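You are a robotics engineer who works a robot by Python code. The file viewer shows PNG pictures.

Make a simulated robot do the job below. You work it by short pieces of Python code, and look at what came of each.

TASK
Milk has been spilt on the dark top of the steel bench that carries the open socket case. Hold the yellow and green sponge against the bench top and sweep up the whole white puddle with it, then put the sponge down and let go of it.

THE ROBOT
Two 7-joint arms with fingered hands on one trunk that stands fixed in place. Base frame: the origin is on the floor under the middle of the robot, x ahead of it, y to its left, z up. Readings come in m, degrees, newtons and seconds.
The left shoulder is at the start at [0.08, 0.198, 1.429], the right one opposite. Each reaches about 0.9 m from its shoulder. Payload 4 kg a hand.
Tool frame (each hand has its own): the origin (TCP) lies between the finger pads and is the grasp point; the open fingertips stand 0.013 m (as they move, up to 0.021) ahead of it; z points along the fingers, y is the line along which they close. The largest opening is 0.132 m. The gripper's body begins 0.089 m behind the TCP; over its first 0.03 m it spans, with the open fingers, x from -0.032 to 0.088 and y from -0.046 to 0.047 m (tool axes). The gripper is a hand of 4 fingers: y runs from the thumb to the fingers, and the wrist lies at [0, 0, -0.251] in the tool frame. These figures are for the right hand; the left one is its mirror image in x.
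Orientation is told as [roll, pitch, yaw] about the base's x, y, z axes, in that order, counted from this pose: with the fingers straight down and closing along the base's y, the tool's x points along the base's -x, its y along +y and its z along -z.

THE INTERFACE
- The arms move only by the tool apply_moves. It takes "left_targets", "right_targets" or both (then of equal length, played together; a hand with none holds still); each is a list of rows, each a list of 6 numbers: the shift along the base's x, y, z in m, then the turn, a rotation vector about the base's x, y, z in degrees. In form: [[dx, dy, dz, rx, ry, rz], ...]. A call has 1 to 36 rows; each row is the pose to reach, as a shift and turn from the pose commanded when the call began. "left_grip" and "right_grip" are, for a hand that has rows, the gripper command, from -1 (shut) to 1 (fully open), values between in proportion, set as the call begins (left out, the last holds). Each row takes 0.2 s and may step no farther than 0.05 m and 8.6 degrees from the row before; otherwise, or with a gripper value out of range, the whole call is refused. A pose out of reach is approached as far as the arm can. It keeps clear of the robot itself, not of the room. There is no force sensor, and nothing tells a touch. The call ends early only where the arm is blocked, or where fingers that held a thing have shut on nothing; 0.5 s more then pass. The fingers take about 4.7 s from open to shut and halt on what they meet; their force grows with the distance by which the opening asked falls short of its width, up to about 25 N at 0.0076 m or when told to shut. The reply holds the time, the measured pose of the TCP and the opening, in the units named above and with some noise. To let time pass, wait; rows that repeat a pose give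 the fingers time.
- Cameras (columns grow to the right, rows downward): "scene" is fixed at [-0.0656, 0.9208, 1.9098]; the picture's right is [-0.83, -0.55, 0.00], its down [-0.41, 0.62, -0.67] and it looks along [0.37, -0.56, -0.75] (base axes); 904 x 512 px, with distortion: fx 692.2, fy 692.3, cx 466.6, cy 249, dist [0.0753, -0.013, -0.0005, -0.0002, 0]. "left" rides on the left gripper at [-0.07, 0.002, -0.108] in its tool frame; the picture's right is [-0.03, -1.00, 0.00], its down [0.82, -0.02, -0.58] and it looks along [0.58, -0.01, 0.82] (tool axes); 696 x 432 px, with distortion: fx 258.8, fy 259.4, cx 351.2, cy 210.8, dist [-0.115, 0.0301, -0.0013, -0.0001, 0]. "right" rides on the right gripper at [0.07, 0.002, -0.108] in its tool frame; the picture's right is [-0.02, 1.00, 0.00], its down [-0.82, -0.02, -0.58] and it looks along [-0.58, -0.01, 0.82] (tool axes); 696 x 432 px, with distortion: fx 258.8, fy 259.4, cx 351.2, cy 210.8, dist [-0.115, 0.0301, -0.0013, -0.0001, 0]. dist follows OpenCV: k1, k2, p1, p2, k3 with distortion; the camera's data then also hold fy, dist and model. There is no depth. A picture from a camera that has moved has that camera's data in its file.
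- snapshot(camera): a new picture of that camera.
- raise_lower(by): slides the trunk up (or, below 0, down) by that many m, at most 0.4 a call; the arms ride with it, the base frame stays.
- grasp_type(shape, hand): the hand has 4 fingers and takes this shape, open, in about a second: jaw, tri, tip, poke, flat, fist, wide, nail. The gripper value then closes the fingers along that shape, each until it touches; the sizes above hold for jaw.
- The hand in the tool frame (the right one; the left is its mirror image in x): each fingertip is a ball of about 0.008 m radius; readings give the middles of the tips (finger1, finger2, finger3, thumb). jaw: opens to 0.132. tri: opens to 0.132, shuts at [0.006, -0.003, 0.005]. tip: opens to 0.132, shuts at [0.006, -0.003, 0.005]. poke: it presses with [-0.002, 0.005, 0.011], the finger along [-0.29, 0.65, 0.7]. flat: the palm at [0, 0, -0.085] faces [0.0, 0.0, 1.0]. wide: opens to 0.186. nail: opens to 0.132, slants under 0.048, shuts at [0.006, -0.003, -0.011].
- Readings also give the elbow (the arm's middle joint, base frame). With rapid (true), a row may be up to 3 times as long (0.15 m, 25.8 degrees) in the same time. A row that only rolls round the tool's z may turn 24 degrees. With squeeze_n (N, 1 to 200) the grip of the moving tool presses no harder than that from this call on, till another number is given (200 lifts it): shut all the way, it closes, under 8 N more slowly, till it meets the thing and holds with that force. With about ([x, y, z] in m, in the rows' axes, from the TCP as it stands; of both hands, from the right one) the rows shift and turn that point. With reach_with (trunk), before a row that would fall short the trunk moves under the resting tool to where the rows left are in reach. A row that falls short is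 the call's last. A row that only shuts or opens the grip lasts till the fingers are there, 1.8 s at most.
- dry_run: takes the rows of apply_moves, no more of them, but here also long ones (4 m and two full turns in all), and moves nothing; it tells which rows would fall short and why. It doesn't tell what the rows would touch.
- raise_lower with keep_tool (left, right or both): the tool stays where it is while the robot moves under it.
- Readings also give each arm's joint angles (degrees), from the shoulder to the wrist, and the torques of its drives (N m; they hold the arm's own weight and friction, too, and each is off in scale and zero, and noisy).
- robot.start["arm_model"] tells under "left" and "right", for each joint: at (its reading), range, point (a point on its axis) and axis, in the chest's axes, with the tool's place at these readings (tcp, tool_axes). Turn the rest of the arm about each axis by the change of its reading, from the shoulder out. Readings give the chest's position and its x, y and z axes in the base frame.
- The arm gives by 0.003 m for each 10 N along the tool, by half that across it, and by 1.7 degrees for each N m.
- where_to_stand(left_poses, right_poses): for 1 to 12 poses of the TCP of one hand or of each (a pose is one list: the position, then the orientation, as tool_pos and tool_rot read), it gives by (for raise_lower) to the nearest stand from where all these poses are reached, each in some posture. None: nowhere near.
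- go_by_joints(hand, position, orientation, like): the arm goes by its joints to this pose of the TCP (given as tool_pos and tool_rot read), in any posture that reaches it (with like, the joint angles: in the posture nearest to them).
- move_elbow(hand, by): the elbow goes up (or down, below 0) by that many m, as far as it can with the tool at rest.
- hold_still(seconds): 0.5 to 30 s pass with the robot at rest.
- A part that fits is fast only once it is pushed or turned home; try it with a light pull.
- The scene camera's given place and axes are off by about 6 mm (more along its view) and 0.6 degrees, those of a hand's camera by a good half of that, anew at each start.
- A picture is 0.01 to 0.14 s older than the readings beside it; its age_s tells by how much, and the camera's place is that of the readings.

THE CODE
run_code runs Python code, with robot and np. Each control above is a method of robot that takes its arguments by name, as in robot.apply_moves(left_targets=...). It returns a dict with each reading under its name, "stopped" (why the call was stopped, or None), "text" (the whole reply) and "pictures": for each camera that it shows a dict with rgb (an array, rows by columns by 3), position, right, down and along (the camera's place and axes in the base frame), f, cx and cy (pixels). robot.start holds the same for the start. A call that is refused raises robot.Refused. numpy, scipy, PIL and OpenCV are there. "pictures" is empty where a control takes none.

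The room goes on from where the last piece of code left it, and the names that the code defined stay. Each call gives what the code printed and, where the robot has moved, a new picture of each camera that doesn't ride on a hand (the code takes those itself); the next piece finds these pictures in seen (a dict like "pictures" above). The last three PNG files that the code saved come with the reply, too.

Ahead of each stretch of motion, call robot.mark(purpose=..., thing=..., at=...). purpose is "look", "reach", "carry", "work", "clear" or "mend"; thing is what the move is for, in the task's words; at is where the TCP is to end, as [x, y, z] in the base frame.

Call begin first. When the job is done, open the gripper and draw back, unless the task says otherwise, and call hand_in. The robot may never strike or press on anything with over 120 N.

Request:
begin()

```text
The code runs in /workdir/runs/start0.
clock: 0.0
left_tool_pos: [0.3236, 0.4198, 1.0153]
left_tool_rot: [0.0, 0.1, -0.1]
left_finger_gap: 0.1317
left_shape: jaw
left_fingertips: [[-0.0178, 0.0734, 0.0045], [0.0185, 0.074, 0.0044], [0.0176, -0.0731, 0.0043], [-0.0181, -0.0739, 0.0042]]
left_joint angles: [42.6, -35.7, 72.8, 76.0, 60.9, -148.9, 108.3]
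left_joint torques: [-0.4, 5.61, 10.42, 5.88, 0.02, -0.04, 0.03]
left_elbow: [0.1039, 0.2162, 1.1812]
right_tool_pos: [0.6365, 0.008, 1.1371]
right_tool_rot: [0.1, 0.2, -0.1]
right_finger_gap: 0.1314
right_shape: jaw
right_fingertips: [[0.0171, 0.0736, 0.0048], [-0.0175, 0.0734, 0.0056], [-0.0172, -0.0744, 0.0048], [0.0176, -0.0744, 0.0051]]
right_joint angles: [-20.2, 65.9, -16.7, 69.1, 105.2, 164.5, 35.4]
right_joint torques: [-0.18, 23.08, 13.7, 3.58, -0.12, -0.2, -0.47]
right_elbow: [0.3648, -0.0921, 1.2761]
trunk travel left (down, up): [-0.838, 0.002]
chest position: [0.0029, 0.0018, 1.4295]
chest axes: [[1.0, 0.0004, -0.0024], [-0.0004, 1.0, -0.0011], [0.0024, 0.0011, 1.0]]
at 0 s; pictures: scene
```

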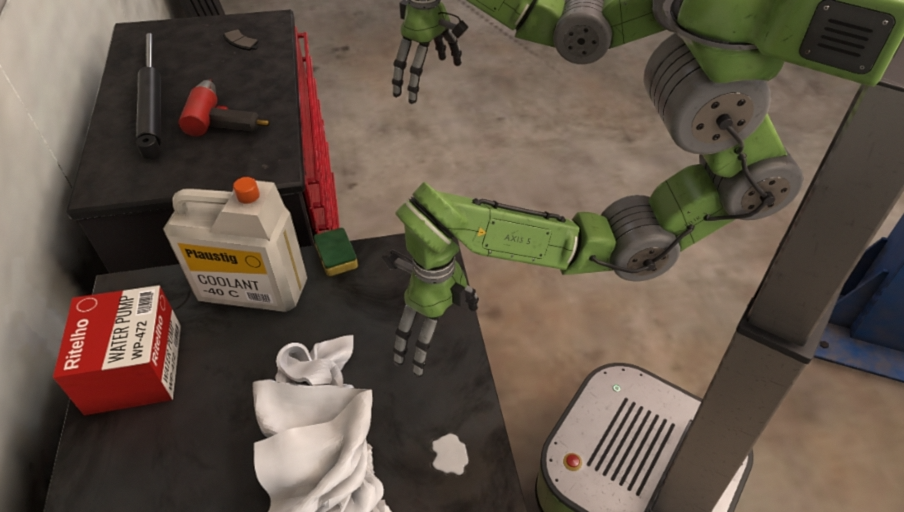

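```python
from PIL import Image
import cv2
print(robot.start.keys())
print(robot.start['arm_model'])
P={}
for c in ['scene','left','right']:
    r=robot.snapshot(camera=c)
    p=r['pictures'][c]; P[c]=p
    print(c,{k:v for k,v in p.items() if k!='rgb'})
    im=Image.fromarray(p['rgb']); im=im.resize((im.width*2,im.height*2),Image.LANCZOS); im.save(f'{c}0.png')
```

```text
dict_keys(['stopped', 'text', 'clock', 'left_tool_pos', 'left_tool_rot', 'left_finger_gap', 'left_shape', 'left_fingertips', 'left_joint angles', 'left_joint torques', 'left_elbow', 'right_tool_pos', 'right_tool_rot', 'right_finger_gap', 'right_shape', 'right_fingertips', 'right_joint angles', 'right_joint torques', 'right_elbow', 'trunk travel left (down, up)', 'chest position', 'chest axes', 'pictures', 'arm_model'])
{'left': {'at': [42.59, -35.67, 72.83, 76.02, 60.89, -148.85, 108.29], 'range': [[-107.0, 107.0], [-66.0, 124.0], [-26.0, 95.0], [2.0, 147.0], [-164.0, 164.0], [-164.0, 164.0], [-172.0, 172.0]], 'point': [[0.0763, 0.1959, 0.1006], [0.0766, 0.196, 0.0005], [0.0048, 0.1299, -0.1361], [0.1009, 0.218, -0.2479], [0.1774, 0.2884, -0.2423], [0.3176, 0.4174, -0.1602], [0.3179, 0.4175, -0.2302]], 'axis': [[-0.0024, -0.0011, 1.0], [0.6768, -0.7362, 0.0008], [0.6768, -0.7362, 0.0008], [0.6768, -0.7362, 0.0008], [-0.6759, -0.6217, -0.3958], [-0.2738, -0.8233, 0.4971], [-0.0041, -0.0023, 1.0]], 'slides': [False, False, False, False, False, False, False], 'tcp': [0.3186, 0.418, -0.4116], 'tool_axes': [[-1.0, 0.0, -0.0041], [0.0, 1.0, 0.0023], [0.0041, 0.0023, -1.0]]}, 'right': {'at': [-20.23, 65.89, -16.68, 69.06, 105.22, 164.49, 35.43], 'range': [[-107.0, 107.0], [-66.0, 124.0], [-26.0, 95.0], [2.0, 147.0], [-164.0, 164.0], [-164.0, 164.0], [-172.0, 172.0]], 'point': [[0.0763, -0.1992, 0.1002], [0.0766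, -0.1991, 0.0001], [0.2206, -0.146, -0.0681], [0.3621, -0.0938, -0.1501], [0.4588, -0.0582, -0.1353], [0.63, 0.0049, -0.0366], [0.6303, 0.005, -0.1066]], 'axis': [[0.0024, 0.0011, -1.0], [0.3458, -0.9383, -0.0002], [0.3458, -0.9383, -0.0002], [0.3458, -0.9383, -0.0002], [0.8252, 0.304, 0.476], [0.7073, 0.5029, -0.4967], [0.0039, 0.0014, -1.0]], 'slides': [False, False, False, False, False, False, False], 'tcp': [0.631, 0.0052, -0.2879], 'tool_axes': [[-1.0, -0.0004, -0.0039], [-0.0004, 1.0, 0.0014], [0.0039, 0.0014, -1.0]]}}
scene {'position': array([-0.0656,  0.9208,  1.9098]), 'right': array([-0.8345, -0.551 ,  0.    ]), 'down': array([-0.4113,  0.6229, -0.6654]), 'along': array([ 0.3667, -0.5553, -0.7465]), 'f': 692.2, 'cx': 466.6, 'cy': 249.0, 'fy': 692.3, 'dist': array([ 0.0753, -0.013 , -0.0005, -0.0002,  0.    ]), 'model': 'radial', 'age_s': 0.032}
left {'position': array([0.3932, 0.423 , 1.1232]), 'right': array([ 0.0266, -0.9997, -0.0018]), 'down': array([-0.8138, -0.0228,  0.5807]), 'along': array([-0.5806, -0.014 , -0.8141]), 'f': 258.8, 'cx': 351.2, 'cy': 210.8, 'fy': 259.4, 'dist': array([-1.15e-01,  3.01e-02, -1.30e-03, -1.00e-04,  0.00e+00]), 'model': 'radial', 'age_s': 0.043}
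right {'position': array([0.5654, 0.0099, 1.2462]), 'right': array([ 0.0252,  0.9997, -0.0017]), 'down': array([ 0.8168, -0.0196,  0.5766]), 'along': array([ 0.5764, -0.0159, -0.817 ]), 'f': 258.8, 'cx': 351.2, 'cy': 210.8, 'fy': 259.4, 'dist': array([-1.15e-01,  3.01e-02, -1.30e-03, -1.00e-04,  0.00e+00]), 'model': 'radial', 'age_s': 0.029}
at 0 s; pictures: scene0.png, left0.png, right0.png
```

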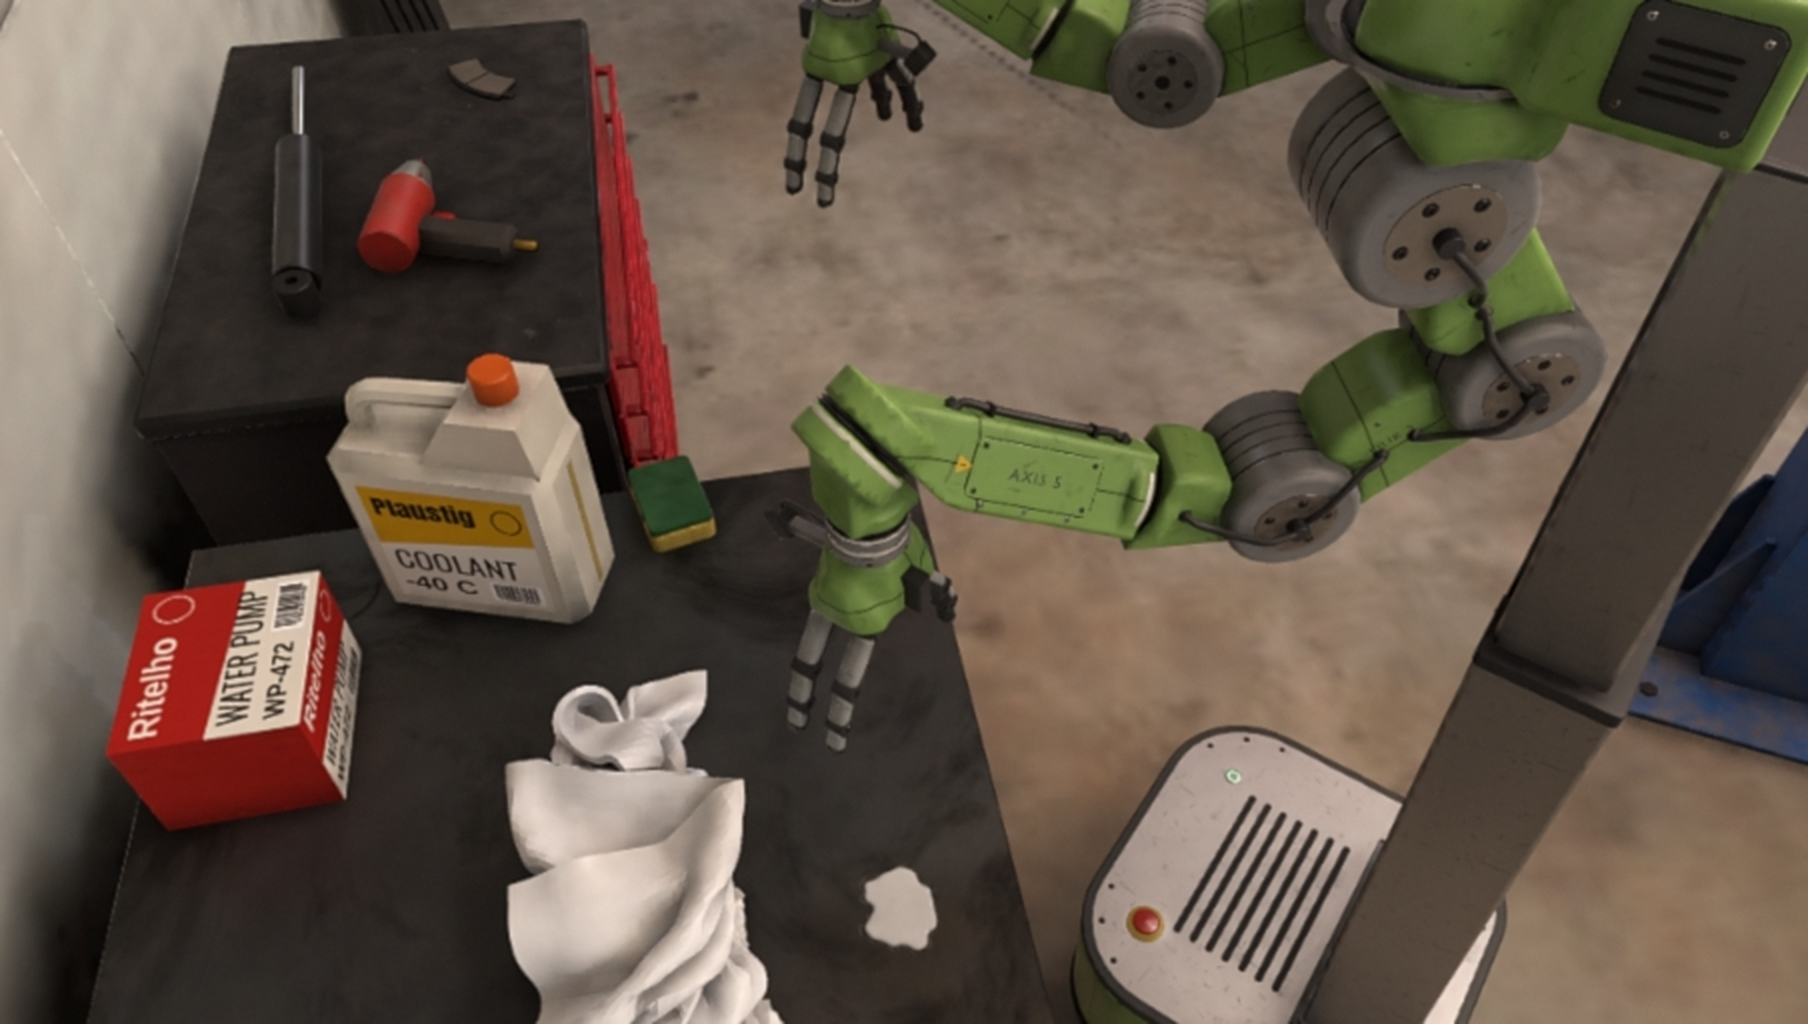

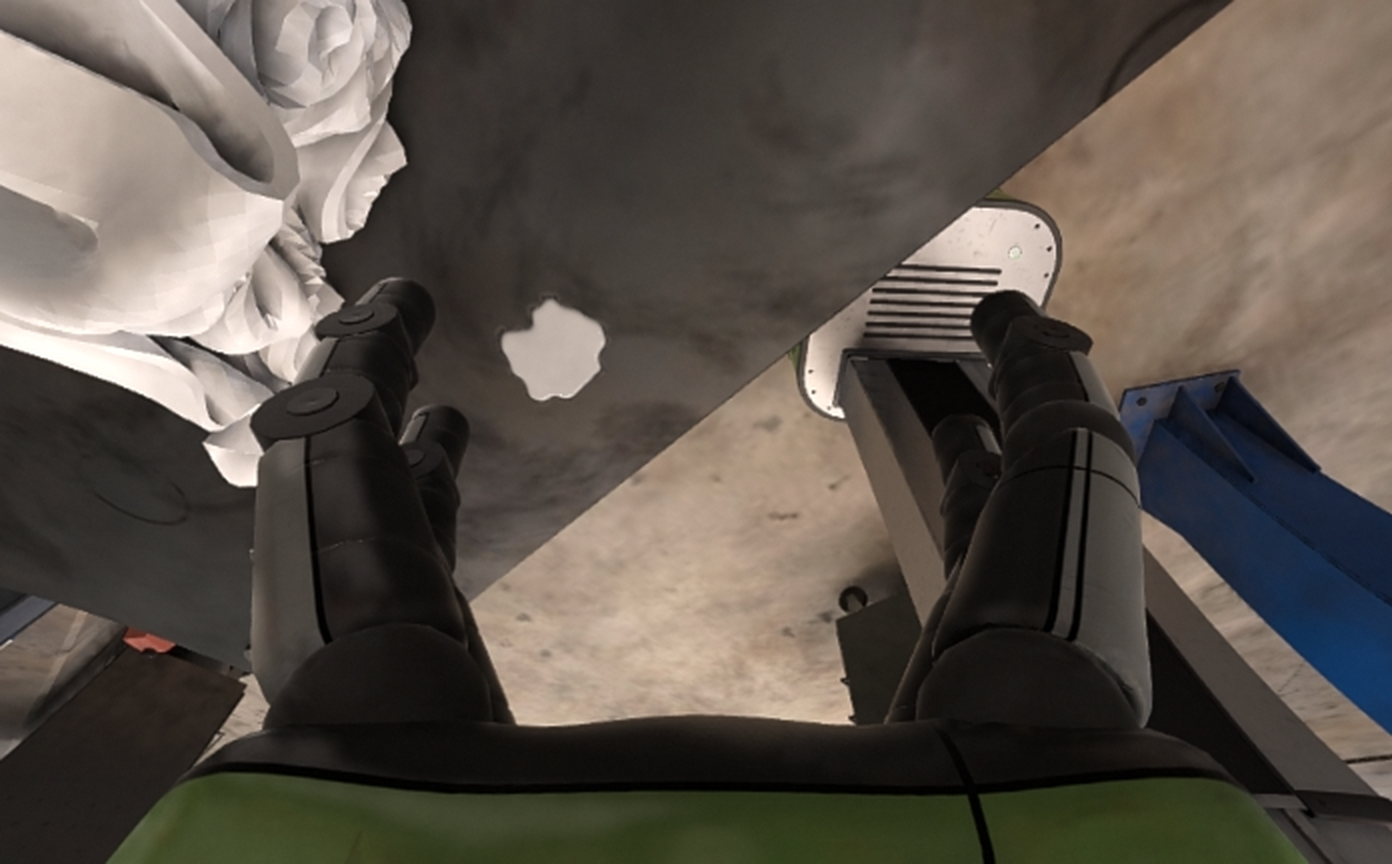

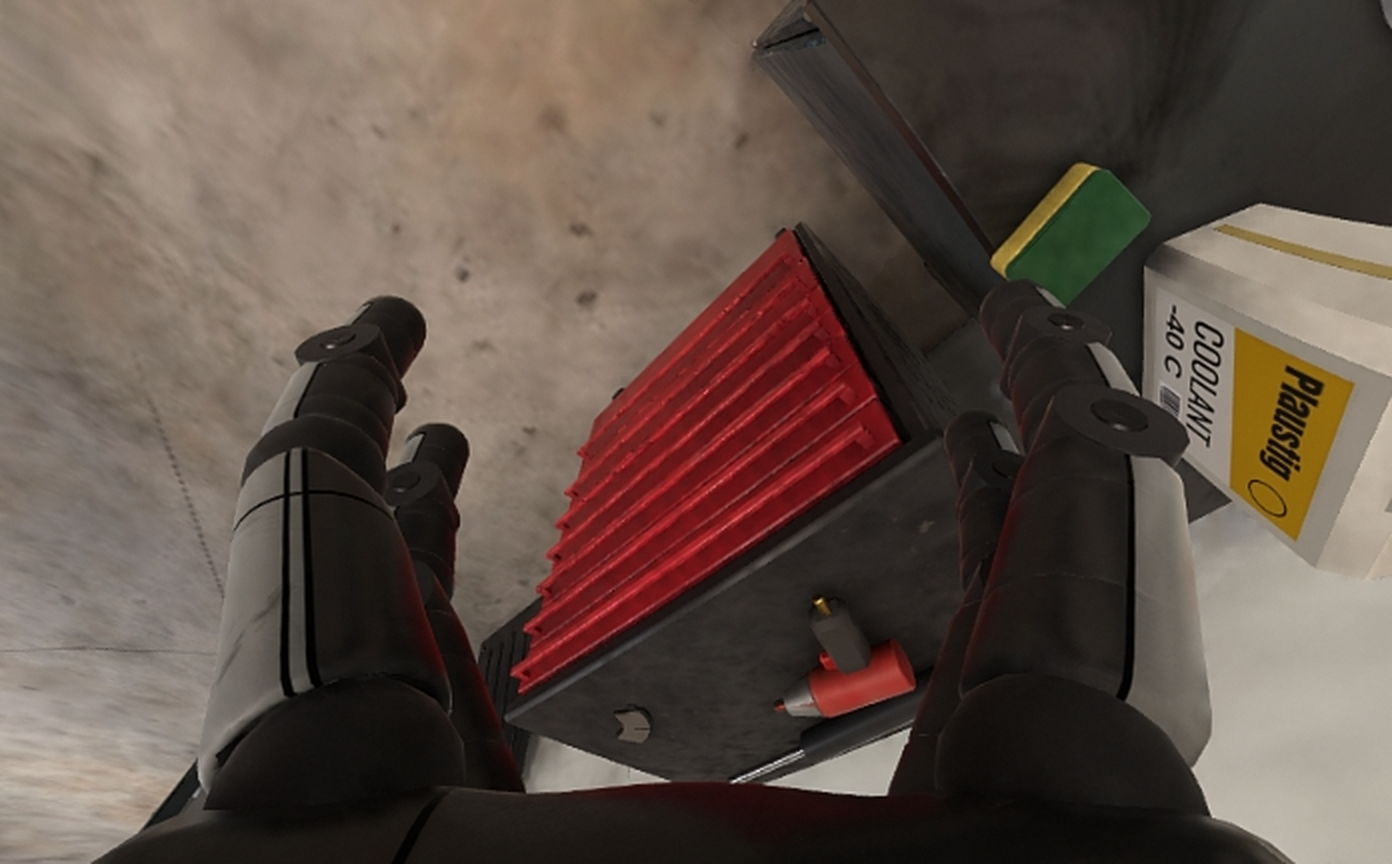

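```python
def ray(p,u,v):
    K=np.array([[p['f'],0,p['cx']],[0,p['fy'],p['cy']],[0,0,1]])
    x,y=cv2.undistortPointsIter(np.array([[[u,v]]],float),K,np.array(p['dist']),None,None,(3,100,1e-9))[0,0]
    d=x*np.array(p['right'])+y*np.array(p['down'])+np.array(p['along'])
    return np.array(p['position']),d/np.linalg.norm(d)
def onz(p,u,v,z):
    o,d=ray(p,u,v); return o+d*(z-o[2])/d[2]
def proj(p,X):
    X=np.atleast_2d(X)-p['position']
    c=np.stack([X@p['right'],X@p['down'],X@p['along']],1)
    K=np.array([[p['f'],0,p['cx']],[0,p['fy'],p['cy']],[0,0,1]])
    return cv2.projectPoints(c,np.zeros(3),np.zeros(3),K,np.array(p['dist']))[0][:,0]
def tri(*rs):
    A=np.zeros((3,3));b=np.zeros(3)
    for o,d in rs:
        M=np.eye(3)-np.outer(d,d);A+=M;b+=M@o
    X=np.linalg.solve(A,b)
    return X,[np.linalg.norm(np.cross(X-o,d)) for o,d in rs]
def crop(p,box,s,name,step=10):
    x0,y0,x1,y1=box
    im=cv2.resize(p['rgb'][y0:y1,x0:x1],None,fx=s,fy=s,interpolation=cv2.INTER_CUBIC).copy()
    for x in range((x0//step+1)*step,x1,step):
        X=int((x-x0+.5)*s); cv2.line(im,(X,0),(X,8),(0,255,255),1); cv2.putText(im,str(x),(X-12,20),0,0.35,(0,255,255),1)
    for y in range((y0//step+1)*step,y1,step):
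        Y=int((y-y0+.5)*s); cv2.line(im,(0,Y),(8,Y),(0,255,255),1); cv2.putText(im,str(y),(10,Y+4),0,0.35,(0,255,255),1)
    Image.fromarray(im).save(name); return im
np.set_printoptions(precision=4,suppress=True)
crop(P['scene'],(290,210,380,295),10,'a.png')
crop(P['right'],(480,65,600,170),8,'b.png')
for c in ['scene','left']:
    g=P[c]['rgb'].min(2)>130
    n,l,st,ce=cv2.connectedComponentsWithStats(g.astype(np.uint8))
    u,v={'scene':(450,453),'left':(277,174)}[c]
    i=l[v,u]; print(c,st[i],ce[i]); P[c]['pc']=ce[i]; P[c]['pm']=(l==i)
print(tri(ray(P['scene'],*P['scene']['pc']),ray(P['left'],*P['left']['pc'])))
```

```text
scene [ 433  434   35   40 1036] [450.0039 453.9681]
left [ 251  150   51   50 1670] [277.3701 175.7671]
(array([0.2381, 0.512 , 0.8343]), [np.float64(0.001015166519310851), np.float64(0.001015166519310847)])
at 0 s; pictures: a.png, b.png
```

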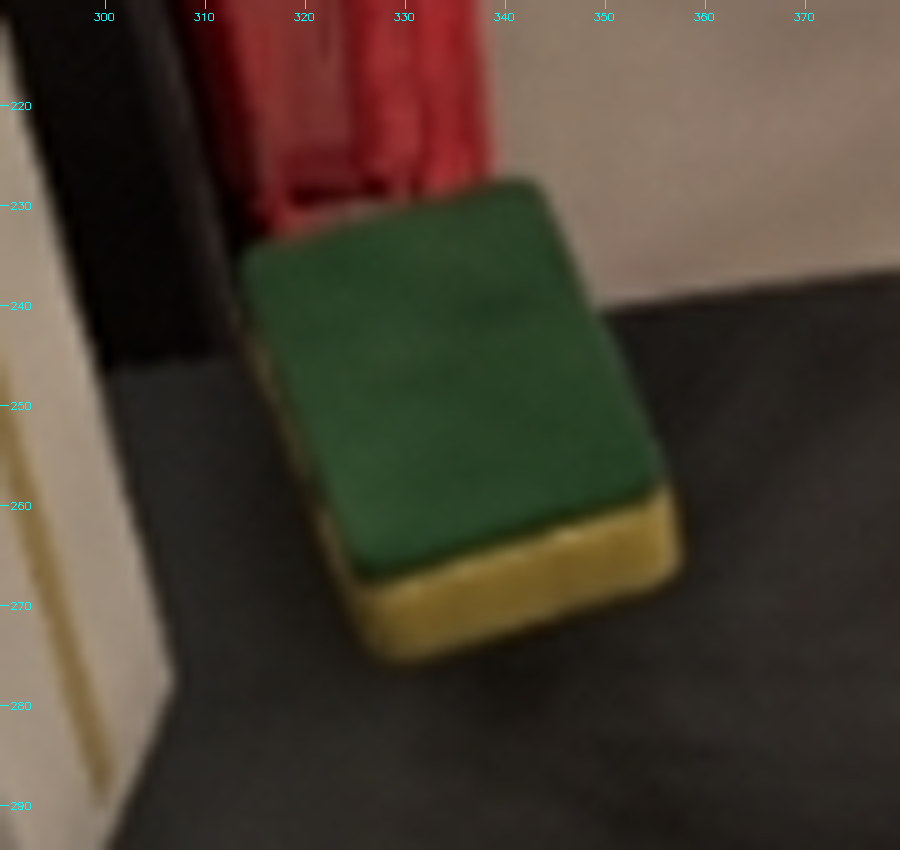

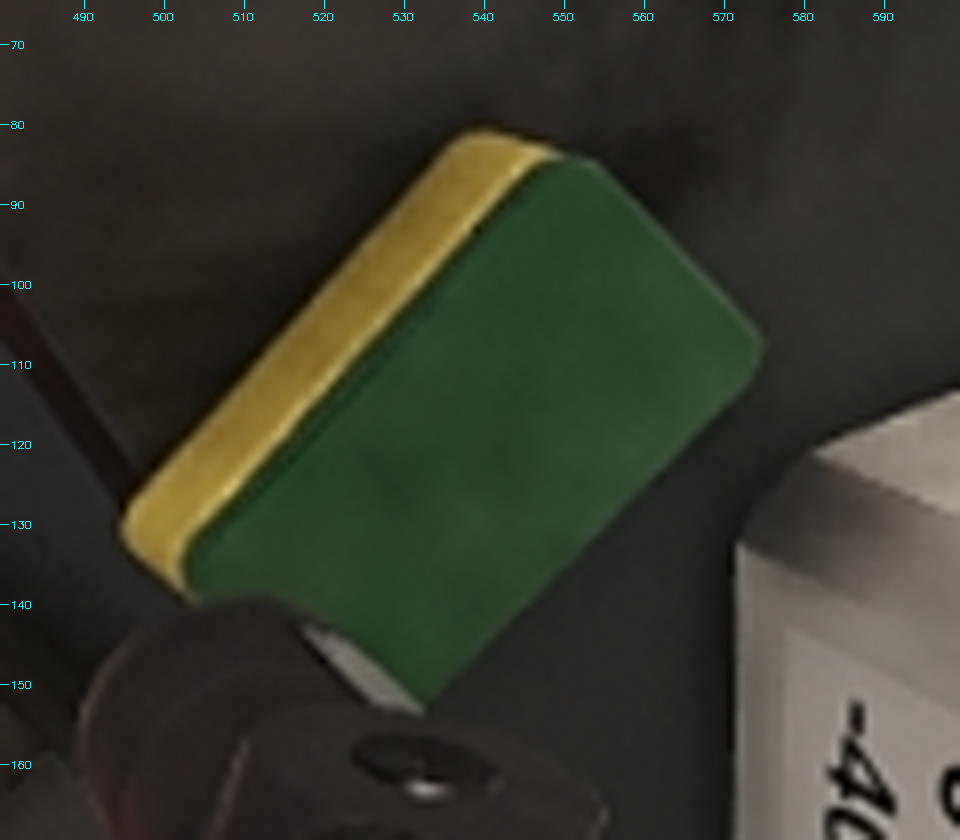

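```python
S,Rr,L=P['scene'],P['right'],P['left']
for n,a,b in [('B',(343,226.5),(504,134.5)),('C',(356.5,256.5),(552.5,83)),('D',(325,265.5),(576.5,108)),('Cb',(358.5,267),(538.5,79))]:
    print(n,tri(ray(S,*a),ray(Rr,*b)))
for z in [0.86,0.865,0.87]:
    c=np.array([onz(S,*a,z) for a in [(313,234.5),(343,226.5),(356.5,256.5),(325,265.5)]]);print(z,c,c.mean(0))
    c=np.array([onz(Rr,*a,z) for a in [(504,134.5),(552.5,83),(576.5,108)]]);print(c,(c[0]+c[2])/2)
zt=0.834
# top view maps
def topview(p,z,xr=(0,0.9),yr=(0.05,0.95),res=0.001):
    xs=np.arange(xr[1],xr[0],-res); ys=np.arange(yr[1],yr[0],-res)
    X,Y=np.meshgrid(xs,ys,indexing='ij')
    pts=np.stack([X.ravel(),Y.ravel(),np.full(X.size,z)],1)
    c=pts-p['position']; cx=c@p['right']; cy=c@p['down']; cz=c@p['along']
    x=cx/cz;y=cy/cz;r2=x*x+y*y;k1,k2,p1,p2,k3=p['dist']
    f=1+k1*r2+k2*r2*r2
    u=(x*f+2*p1*x*y+p2*(r2+2*x*x))*p['f']+p['cx']; v=(y*f+p1*(r2+2*y*y)+2*p2*x*y)*p['fy']+p['cy']
    u[cz<0.01]=-10
    im=cv2.remap(p['rgb'],u.reshape(X.shape).astype(np.float32),v.reshape(X.shape).astype(np.float32),cv2.INTER_LINEAR)
    st=0.1 if res>=0.001 else 0.02
    for x in np.arange(np.ceil(xr[0]/st)*st,xr[1],st):
        r=int((xr[1]-x)/res); cv2.line(im,(0,r),(10,r),(0,255,255),1); cv2.putText(im,f'x{x:.2f}',(12,r+4),0,0.4,(0,255,255),1)
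        for y in np.arange(np.ceil(yr[0]/st)*st,yr[1],st):
            cv2.circle(im,(int((yr[1]-y)/res),r),1,(0,255,255),-1)
    for y in np.arange(np.ceil(yr[0]/st)*st,yr[1],st):
        c=int((yr[1]-y)/res); cv2.line(im,(c,0),(c,10),(0,255,255),1); cv2.putText(im,f'{y:.2f}',(c-15,22),0,0.4,(0,255,255),1)
    return im
for n,p in P.items(): Image.fromarray(topview(p,zt)).save(f'top_{n}.png')
```

```text
B (array([0.6919, 0.238 , 0.8729]), [np.float64(0.0011081821349245376), np.float64(0.0011081821349248823)])
C (array([0.6164, 0.2873, 0.8739]), [np.float64(0.00184474459254566), np.float64(0.0018447445925458346)])
D (array([0.6507, 0.3394, 0.8746]), [np.float64(0.00042927720405003164), np.float64(0.0004292772040501406)])
Cb (array([0.6161, 0.2871, 0.8415]), [np.float64(0.0016678511926786835), np.float64(0.0016678511926784614)])
0.86 [[0.7365 0.281  0.86  ]
 [0.6999 0.2295 0.86  ]
 [0.6235 0.2786 0.86  ]
 [0.6602 0.3312 0.86  ]] [0.68   0.2801 0.86  ]
[[0.6974 0.2464 0.86  ]
 [0.62   0.2988 0.86  ]
 [0.6544 0.3526 0.86  ]] [0.6759 0.2995 0.86  ]
0.865 [[0.7326 0.2841 0.865 ]
 [0.6963 0.2328 0.865 ]
 [0.6202 0.2816 0.865 ]
 [0.6568 0.334  0.865 ]] [0.6765 0.2831 0.865 ]
[[0.6957 0.2434 0.865 ]
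 [0.6193 0.2951 0.865 ]
 [0.6533 0.3482 0.865 ]] [0.6745 0.2958 0.865 ]
0.87 [[0.7288 0.2871 0.87  ]
 [0.6927 0.2361 0.87  ]
 [0.6169 0.2847 0.87  ]
 [0.6533 0.3368 0.87  ]] [0.6729 0.2862 0.87  ]
[[0.694  0.2403 0.87  ]
 [0.6186 0.2914 0.87  ]
 [0.6521 0.3437 0.87  ]] [0.6731 0.292  0.87  ]
at 0 s; pictures: top_scene.png, top_left.png, top_right.png
```

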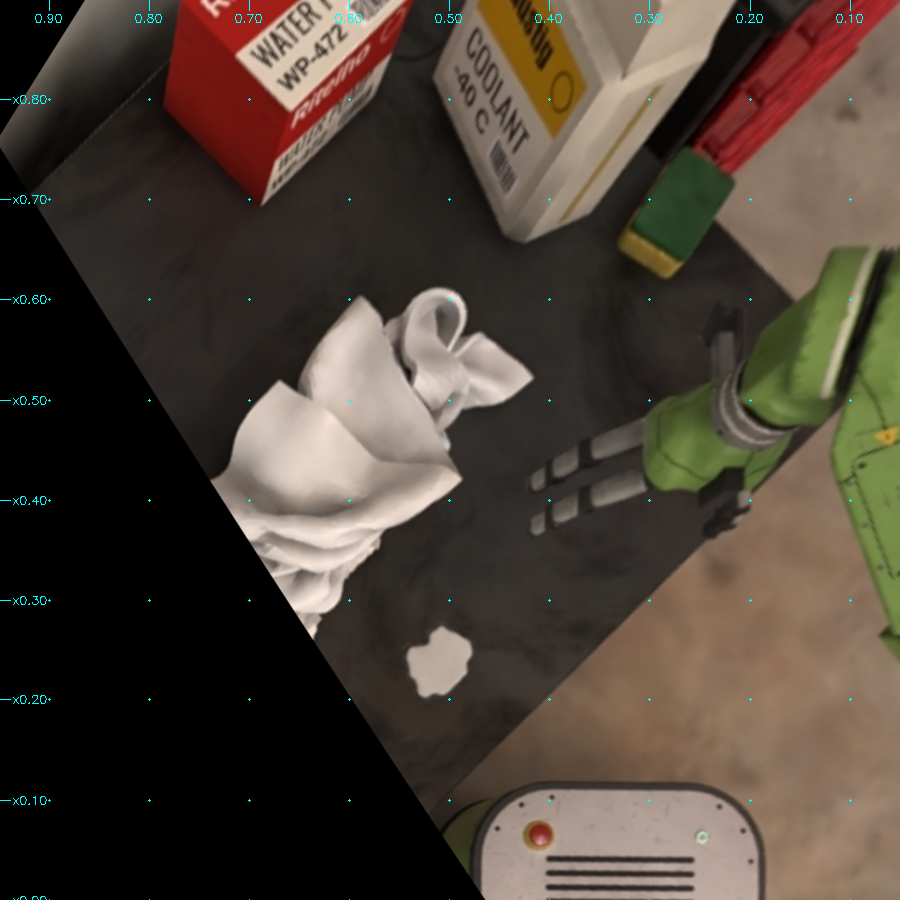

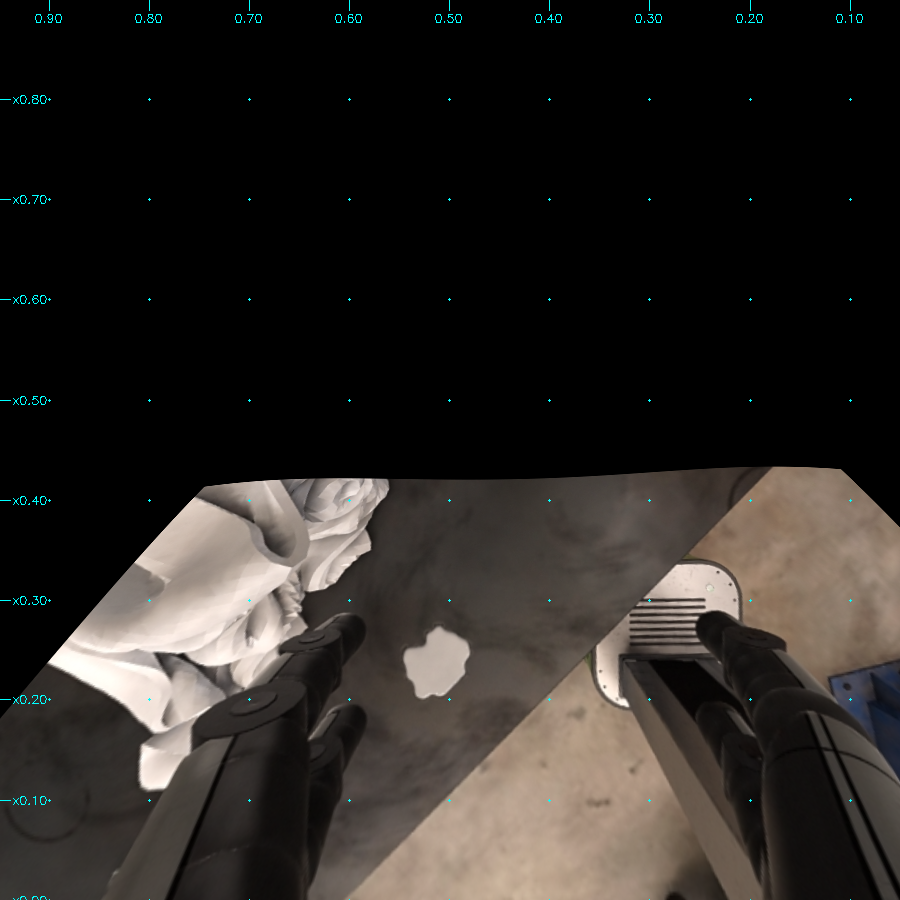

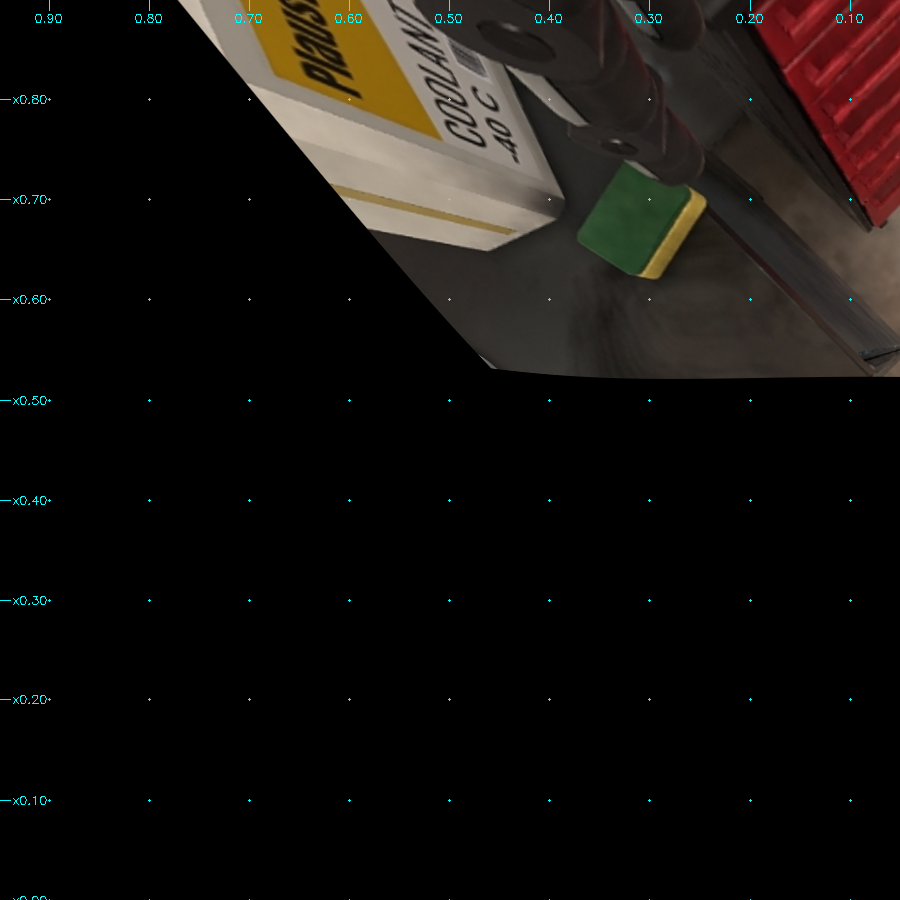

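```python
crop(S,(150,165,370,325),5,'a.png',20)
crop(S,(370,170,520,385),5,'b.png',20)
for n,a in [('b1',(291,311)),('b2',(306.5,278))]:
    print(n,onz(S,*a,0.84))
for n,a in [('b1',(630,101.5)),('b2',(580,122)),('b3',(571.5,132.5))]:
    print(n,onz(Rr,*a,0.84))
for z in [1.0,1.02,1.04,1.06,1.08,1.1]:
    print(z,onz(S,289,210,z),onz(S,268,241,z),onz(S,246,186,z))
print(robot.dry_run(left_targets=[[0.671-0.3236,0.289-0.4198,0.96-1.0153,0,0,-33],[0.671-0.3236,0.289-0.4198,0.865-1.0153,0,0,-33],[0.671-0.3236,0.289-0.4198,0.92-1.0153,0,0,-33],[0.33-0.3236,0.43-0.4198,0.87-1.0153,0,0,-44],[0.16-0.3236,0.58-0.4198,0.865-1.0153,0,0,-44]])['text'])
print(robot.dry_run(left_targets=[[0.671-0.3236,0.289-0.4198,0.96-1.0153,0,0,-33],[0.671-0.3236,0.289-0.4198,0.865-1.0153,0,0,-33],[0.671-0.3236,0.289-0.4198,0.92-1.0153,0,0,-33],[0.33-0.3236,0.43-0.4198,0.87-1.0153,0,0,45],[0.16-0.3236,0.58-0.4198,0.865-1.0153,0,0,45]])['text'])
```

```text
b1 [0.6521 0.4418 0.84  ]
b2 [0.6829 0.3648 0.84  ]
b1 [0.6486 0.4571 0.84  ]
b2 [0.6814 0.3873 0.84  ]
b3 [0.6993 0.3801 0.84  ]
1.0 [0.7076 0.3441 1.    ] [0.6847 0.4217 1.    ] [0.8191 0.3412 1.    ]
1.02 [0.6906 0.3568 1.02  ] [0.6682 0.4327 1.02  ] [0.7997 0.3539 1.02  ]
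1.04 [0.6736 0.3695 1.04  ] [0.6517 0.4437 1.04  ] [0.7802 0.3667 1.04  ]
1.06 [0.6566 0.3821 1.06  ] [0.6352 0.4546 1.06  ] [0.7608 0.3794 1.06  ]
1.08 [0.6396 0.3948 1.08  ] [0.6187 0.4656 1.08  ] [0.7413 0.3922 1.08  ]
1.1 [0.6226 0.4075 1.1   ] [0.6022 0.4766 1.1   ] [0.7219 0.4049 1.1   ]
left hand would fall short: row 2, 3 (row 2: the arm is stretched; short by 0.06 m and 0.0 degrees; another posture of the arm reaches the last pose; with reach_with the robot looks for a place from which the rows are in reach)
left fingertips at the last pose, as now bent (base frame): [[0.223, 0.62, 0.86], [0.197, 0.645, 0.86], [0.094, 0.539, 0.86], [0.12, 0.514, 0.86]]
left hand would fall short: row 2, 3 (row 2: the arm is stretched; short by 0.06 m and 0.0 degrees; another posture of the arm reaches the last pose; with reach_with the robot looks for a place from which the rows are in reach)
left fingertips at the last pose, as now bent (base frame): [[0.119, 0.644, 0.86], [0.094, 0.619, 0.86], [0.198, 0.514, 0.86], [0.224, 0.54, 0.86]]
at 0 s; pictures: scene, a.png, b.png
```

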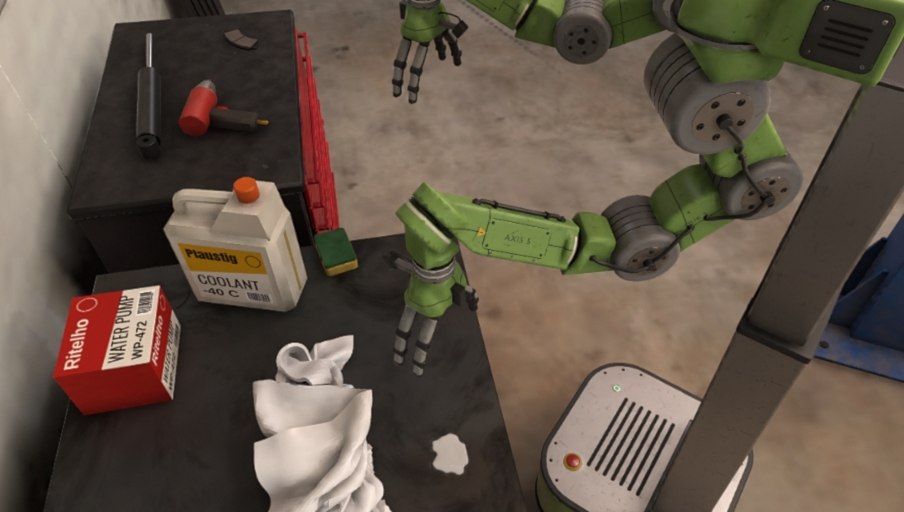

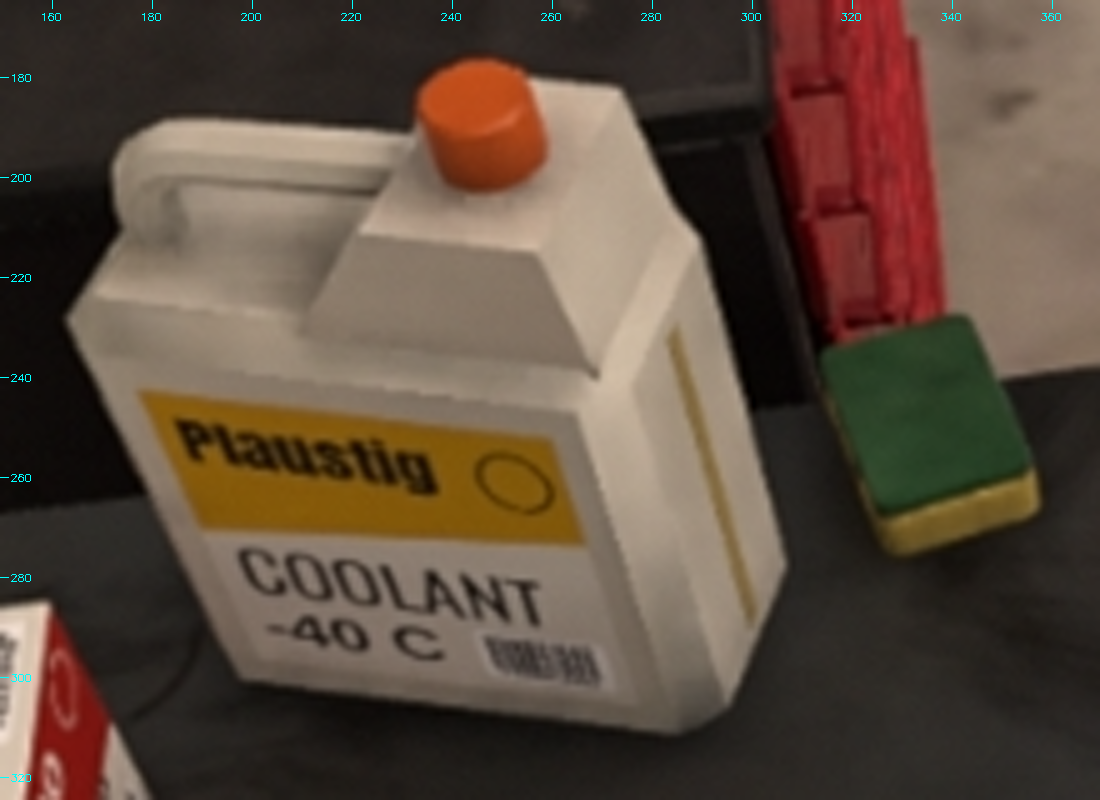

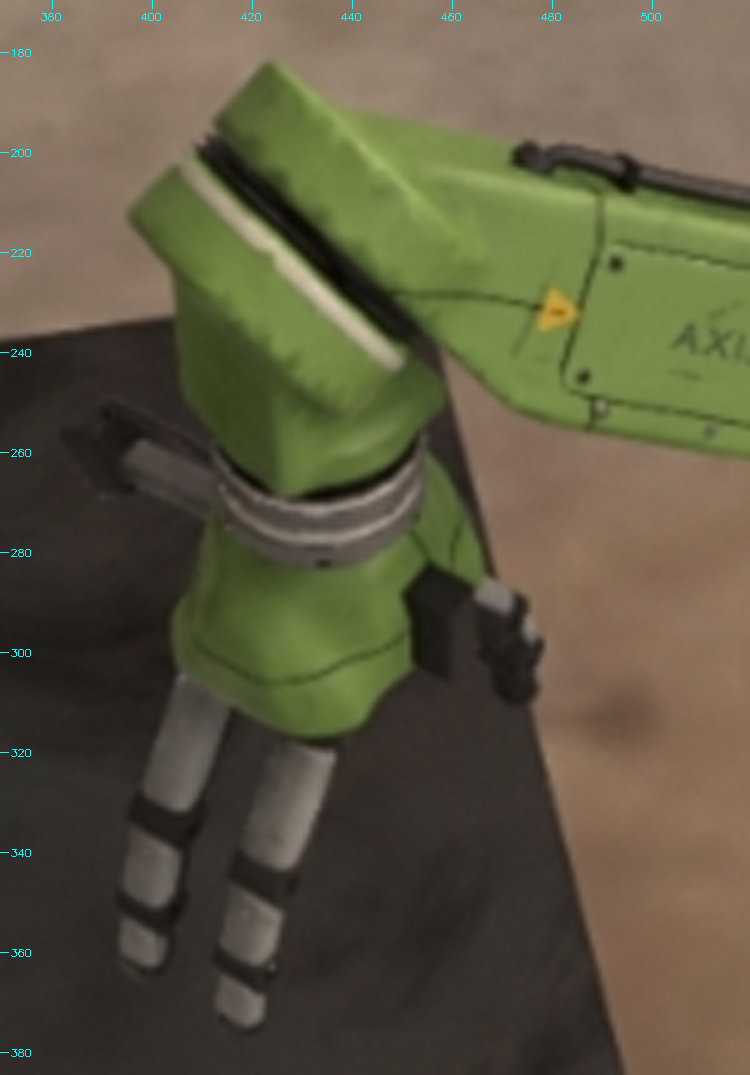

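```python
print(tri(ray(S,303,186),ray(Rr,472,216)), tri(ray(S,291.5,10),ray(Rr,253,359)))
r=robot.where_to_stand(left_poses=[[0.671,0.289,0.86,0,0,-33],[0.671,0.289,0.96,0,0,-33],[0.33,0.43,0.86,0,0,-44],[0.16,0.58,0.86,0,0,-44]])
print(r['text'])
from scipy.spatial.transform import Rotation as Rot
am=robot.start['arm_model']['left']
def fk(q):
    pts=np.array(am['point']);ax=np.array(am['axis']);tcp=np.array(am['tcp']);T=np.array(am['tool_axes'])
    for i in range(7):
        R=Rot.from_rotvec(ax[i]*np.radians(q[i]-am['at'][i])).as_matrix()
        o=pts[i].copy()
        pts[i+1:]=(pts[i+1:]-o)@R.T+o; ax[i+1:]=ax[i+1:]@R.T; tcp=R@(tcp-o)+o; T=T@R.T
    return pts,ax,tcp,T
pts=np.array(am['point']);print(np.linalg.norm(np.diff(pts,axis=0),axis=1),np.linalg.norm(pts[5]-pts[3]))
for by in [0,-0.1,-0.15,-0.2,-0.25]:
    print(by,np.linalg.norm(np.array([0.671,0.289,0.865+.251])-[0.08,0.198,1.429+by]),np.linalg.norm(np.array([0.238,0.512,0.865+.251])-[0.08,0.198,1.429+by]))
```

```text
(array([0.8236, 0.2086, 0.8976]), [np.float64(0.0029991363530703636), np.float64(0.00299913635307014)]) (array([ 1.3045, -0.2874,  0.9169]), [np.float64(0.003388438570588574), np.float64(0.003388438570588366)])
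by: -0.2
[0.1001 0.1679 0.1717 0.1041 0.2075 0.07  ] 0.3072629818250158
0 0.6749303667786775 0.47066867327239864
-0.1 0.6347684617244307 0.41100973224487025
-0.15 0.6197830265504212 0.38746483711428575
-0.2 0.6085482725306186 0.3692275721015428
-0.25 0.6012744797511367 0.3571120272407525
at 0 s; pictures: scene
```

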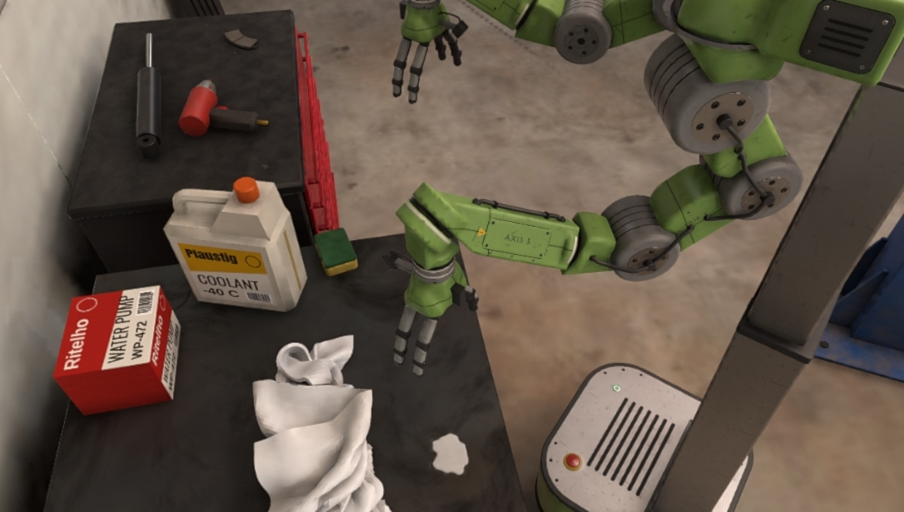

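```python
cmd={'p':np.array([0.3236,0.4198,1.0153]),'yaw':0.0}
def ease(t): return t*t*(3-2*t)
def show(r):
    for k in ['stopped','clock','left_tool_pos','left_tool_rot','left_finger_gap','left_fingertips','left_joint angles','left_joint torques','left_elbow','chest position']: print(k,r.get(k))
def mkrows(ps,yaws):
    return [[*(np.array(p)-cmd['p']).tolist(),0,0,float(y-cmd['yaw'])] for p,y in zip(ps,yaws)]
def play(ps,yaws,**kw):
    r=robot.apply_moves(left_targets=mkrows(ps,yaws),**kw)
    cmd['p']=np.array(ps[-1],float);cmd['yaw']=float(yaws[-1]);show(r)
    if r['stopped']: print(r['text'])
    return r
def line(p,yaw,n):
    ts=[ease((i+1)/n) for i in range(n)]
    return [cmd['p']+(np.array(p)-cmd['p'])*t for t in ts],[cmd['yaw']+(yaw-cmd['yaw'])*t for t in ts]
def snap(c,name=None,s=2):
    p=robot.snapshot(camera=c)['pictures'][c]
    if name:
        im=Image.fromarray(p['rgb']); im.resize((im.width*s,im.height*s),Image.LANCZOS).save(name)
    return p
tgt=[0.666,0.285,0.98]
ps,ys=line(tgt,-33,14)
ys=[-33*ease(min(1,(i+1)/10)) for i in range(14)]
d=robot.dry_run(left_targets=mkrows(ps,ys));print(d['text'])
if 'fall short' not in d['text']:
    robot.mark(purpose='reach',thing='yellow and green sponge',at=tgt)
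    r=play(ps,ys,left_grip=0.32)
    L1=snap('left','l1.png'); R1=snap('right','r1.png')
```

```text
every row is in reach
left fingertips at the last pose, as now bent (base frame): [[0.72, 0.337, 0.975], [0.69, 0.356, 0.975], [0.609, 0.232, 0.975], [0.64, 0.212, 0.975]]
stopped None
clock 4.0
left_tool_pos [0.6658, 0.2845, 0.9801]
left_tool_rot [0.0, 0.1, -32.9]
left_finger_gap 0.0854
left_fingertips [[-0.0176, 0.0508, 0.0052], [0.0177, 0.0511, 0.0063], [0.0182, -0.0517, 0.0062], [-0.0177, -0.0517, 0.005]]
left_joint angles [8.4, 43.4, 20.3, 27.8, 36.2, -111.5, 85.0]
left_joint torques [-0.57, 18.27, 11.27, 5.91, -0.08, 0.05, -0.04]
left_elbow [0.3603, 0.2363, 1.2608]
chest position [0.005, 0.0017, 1.427]
at 4 s; pictures: scene, l1.png, r1.png
```

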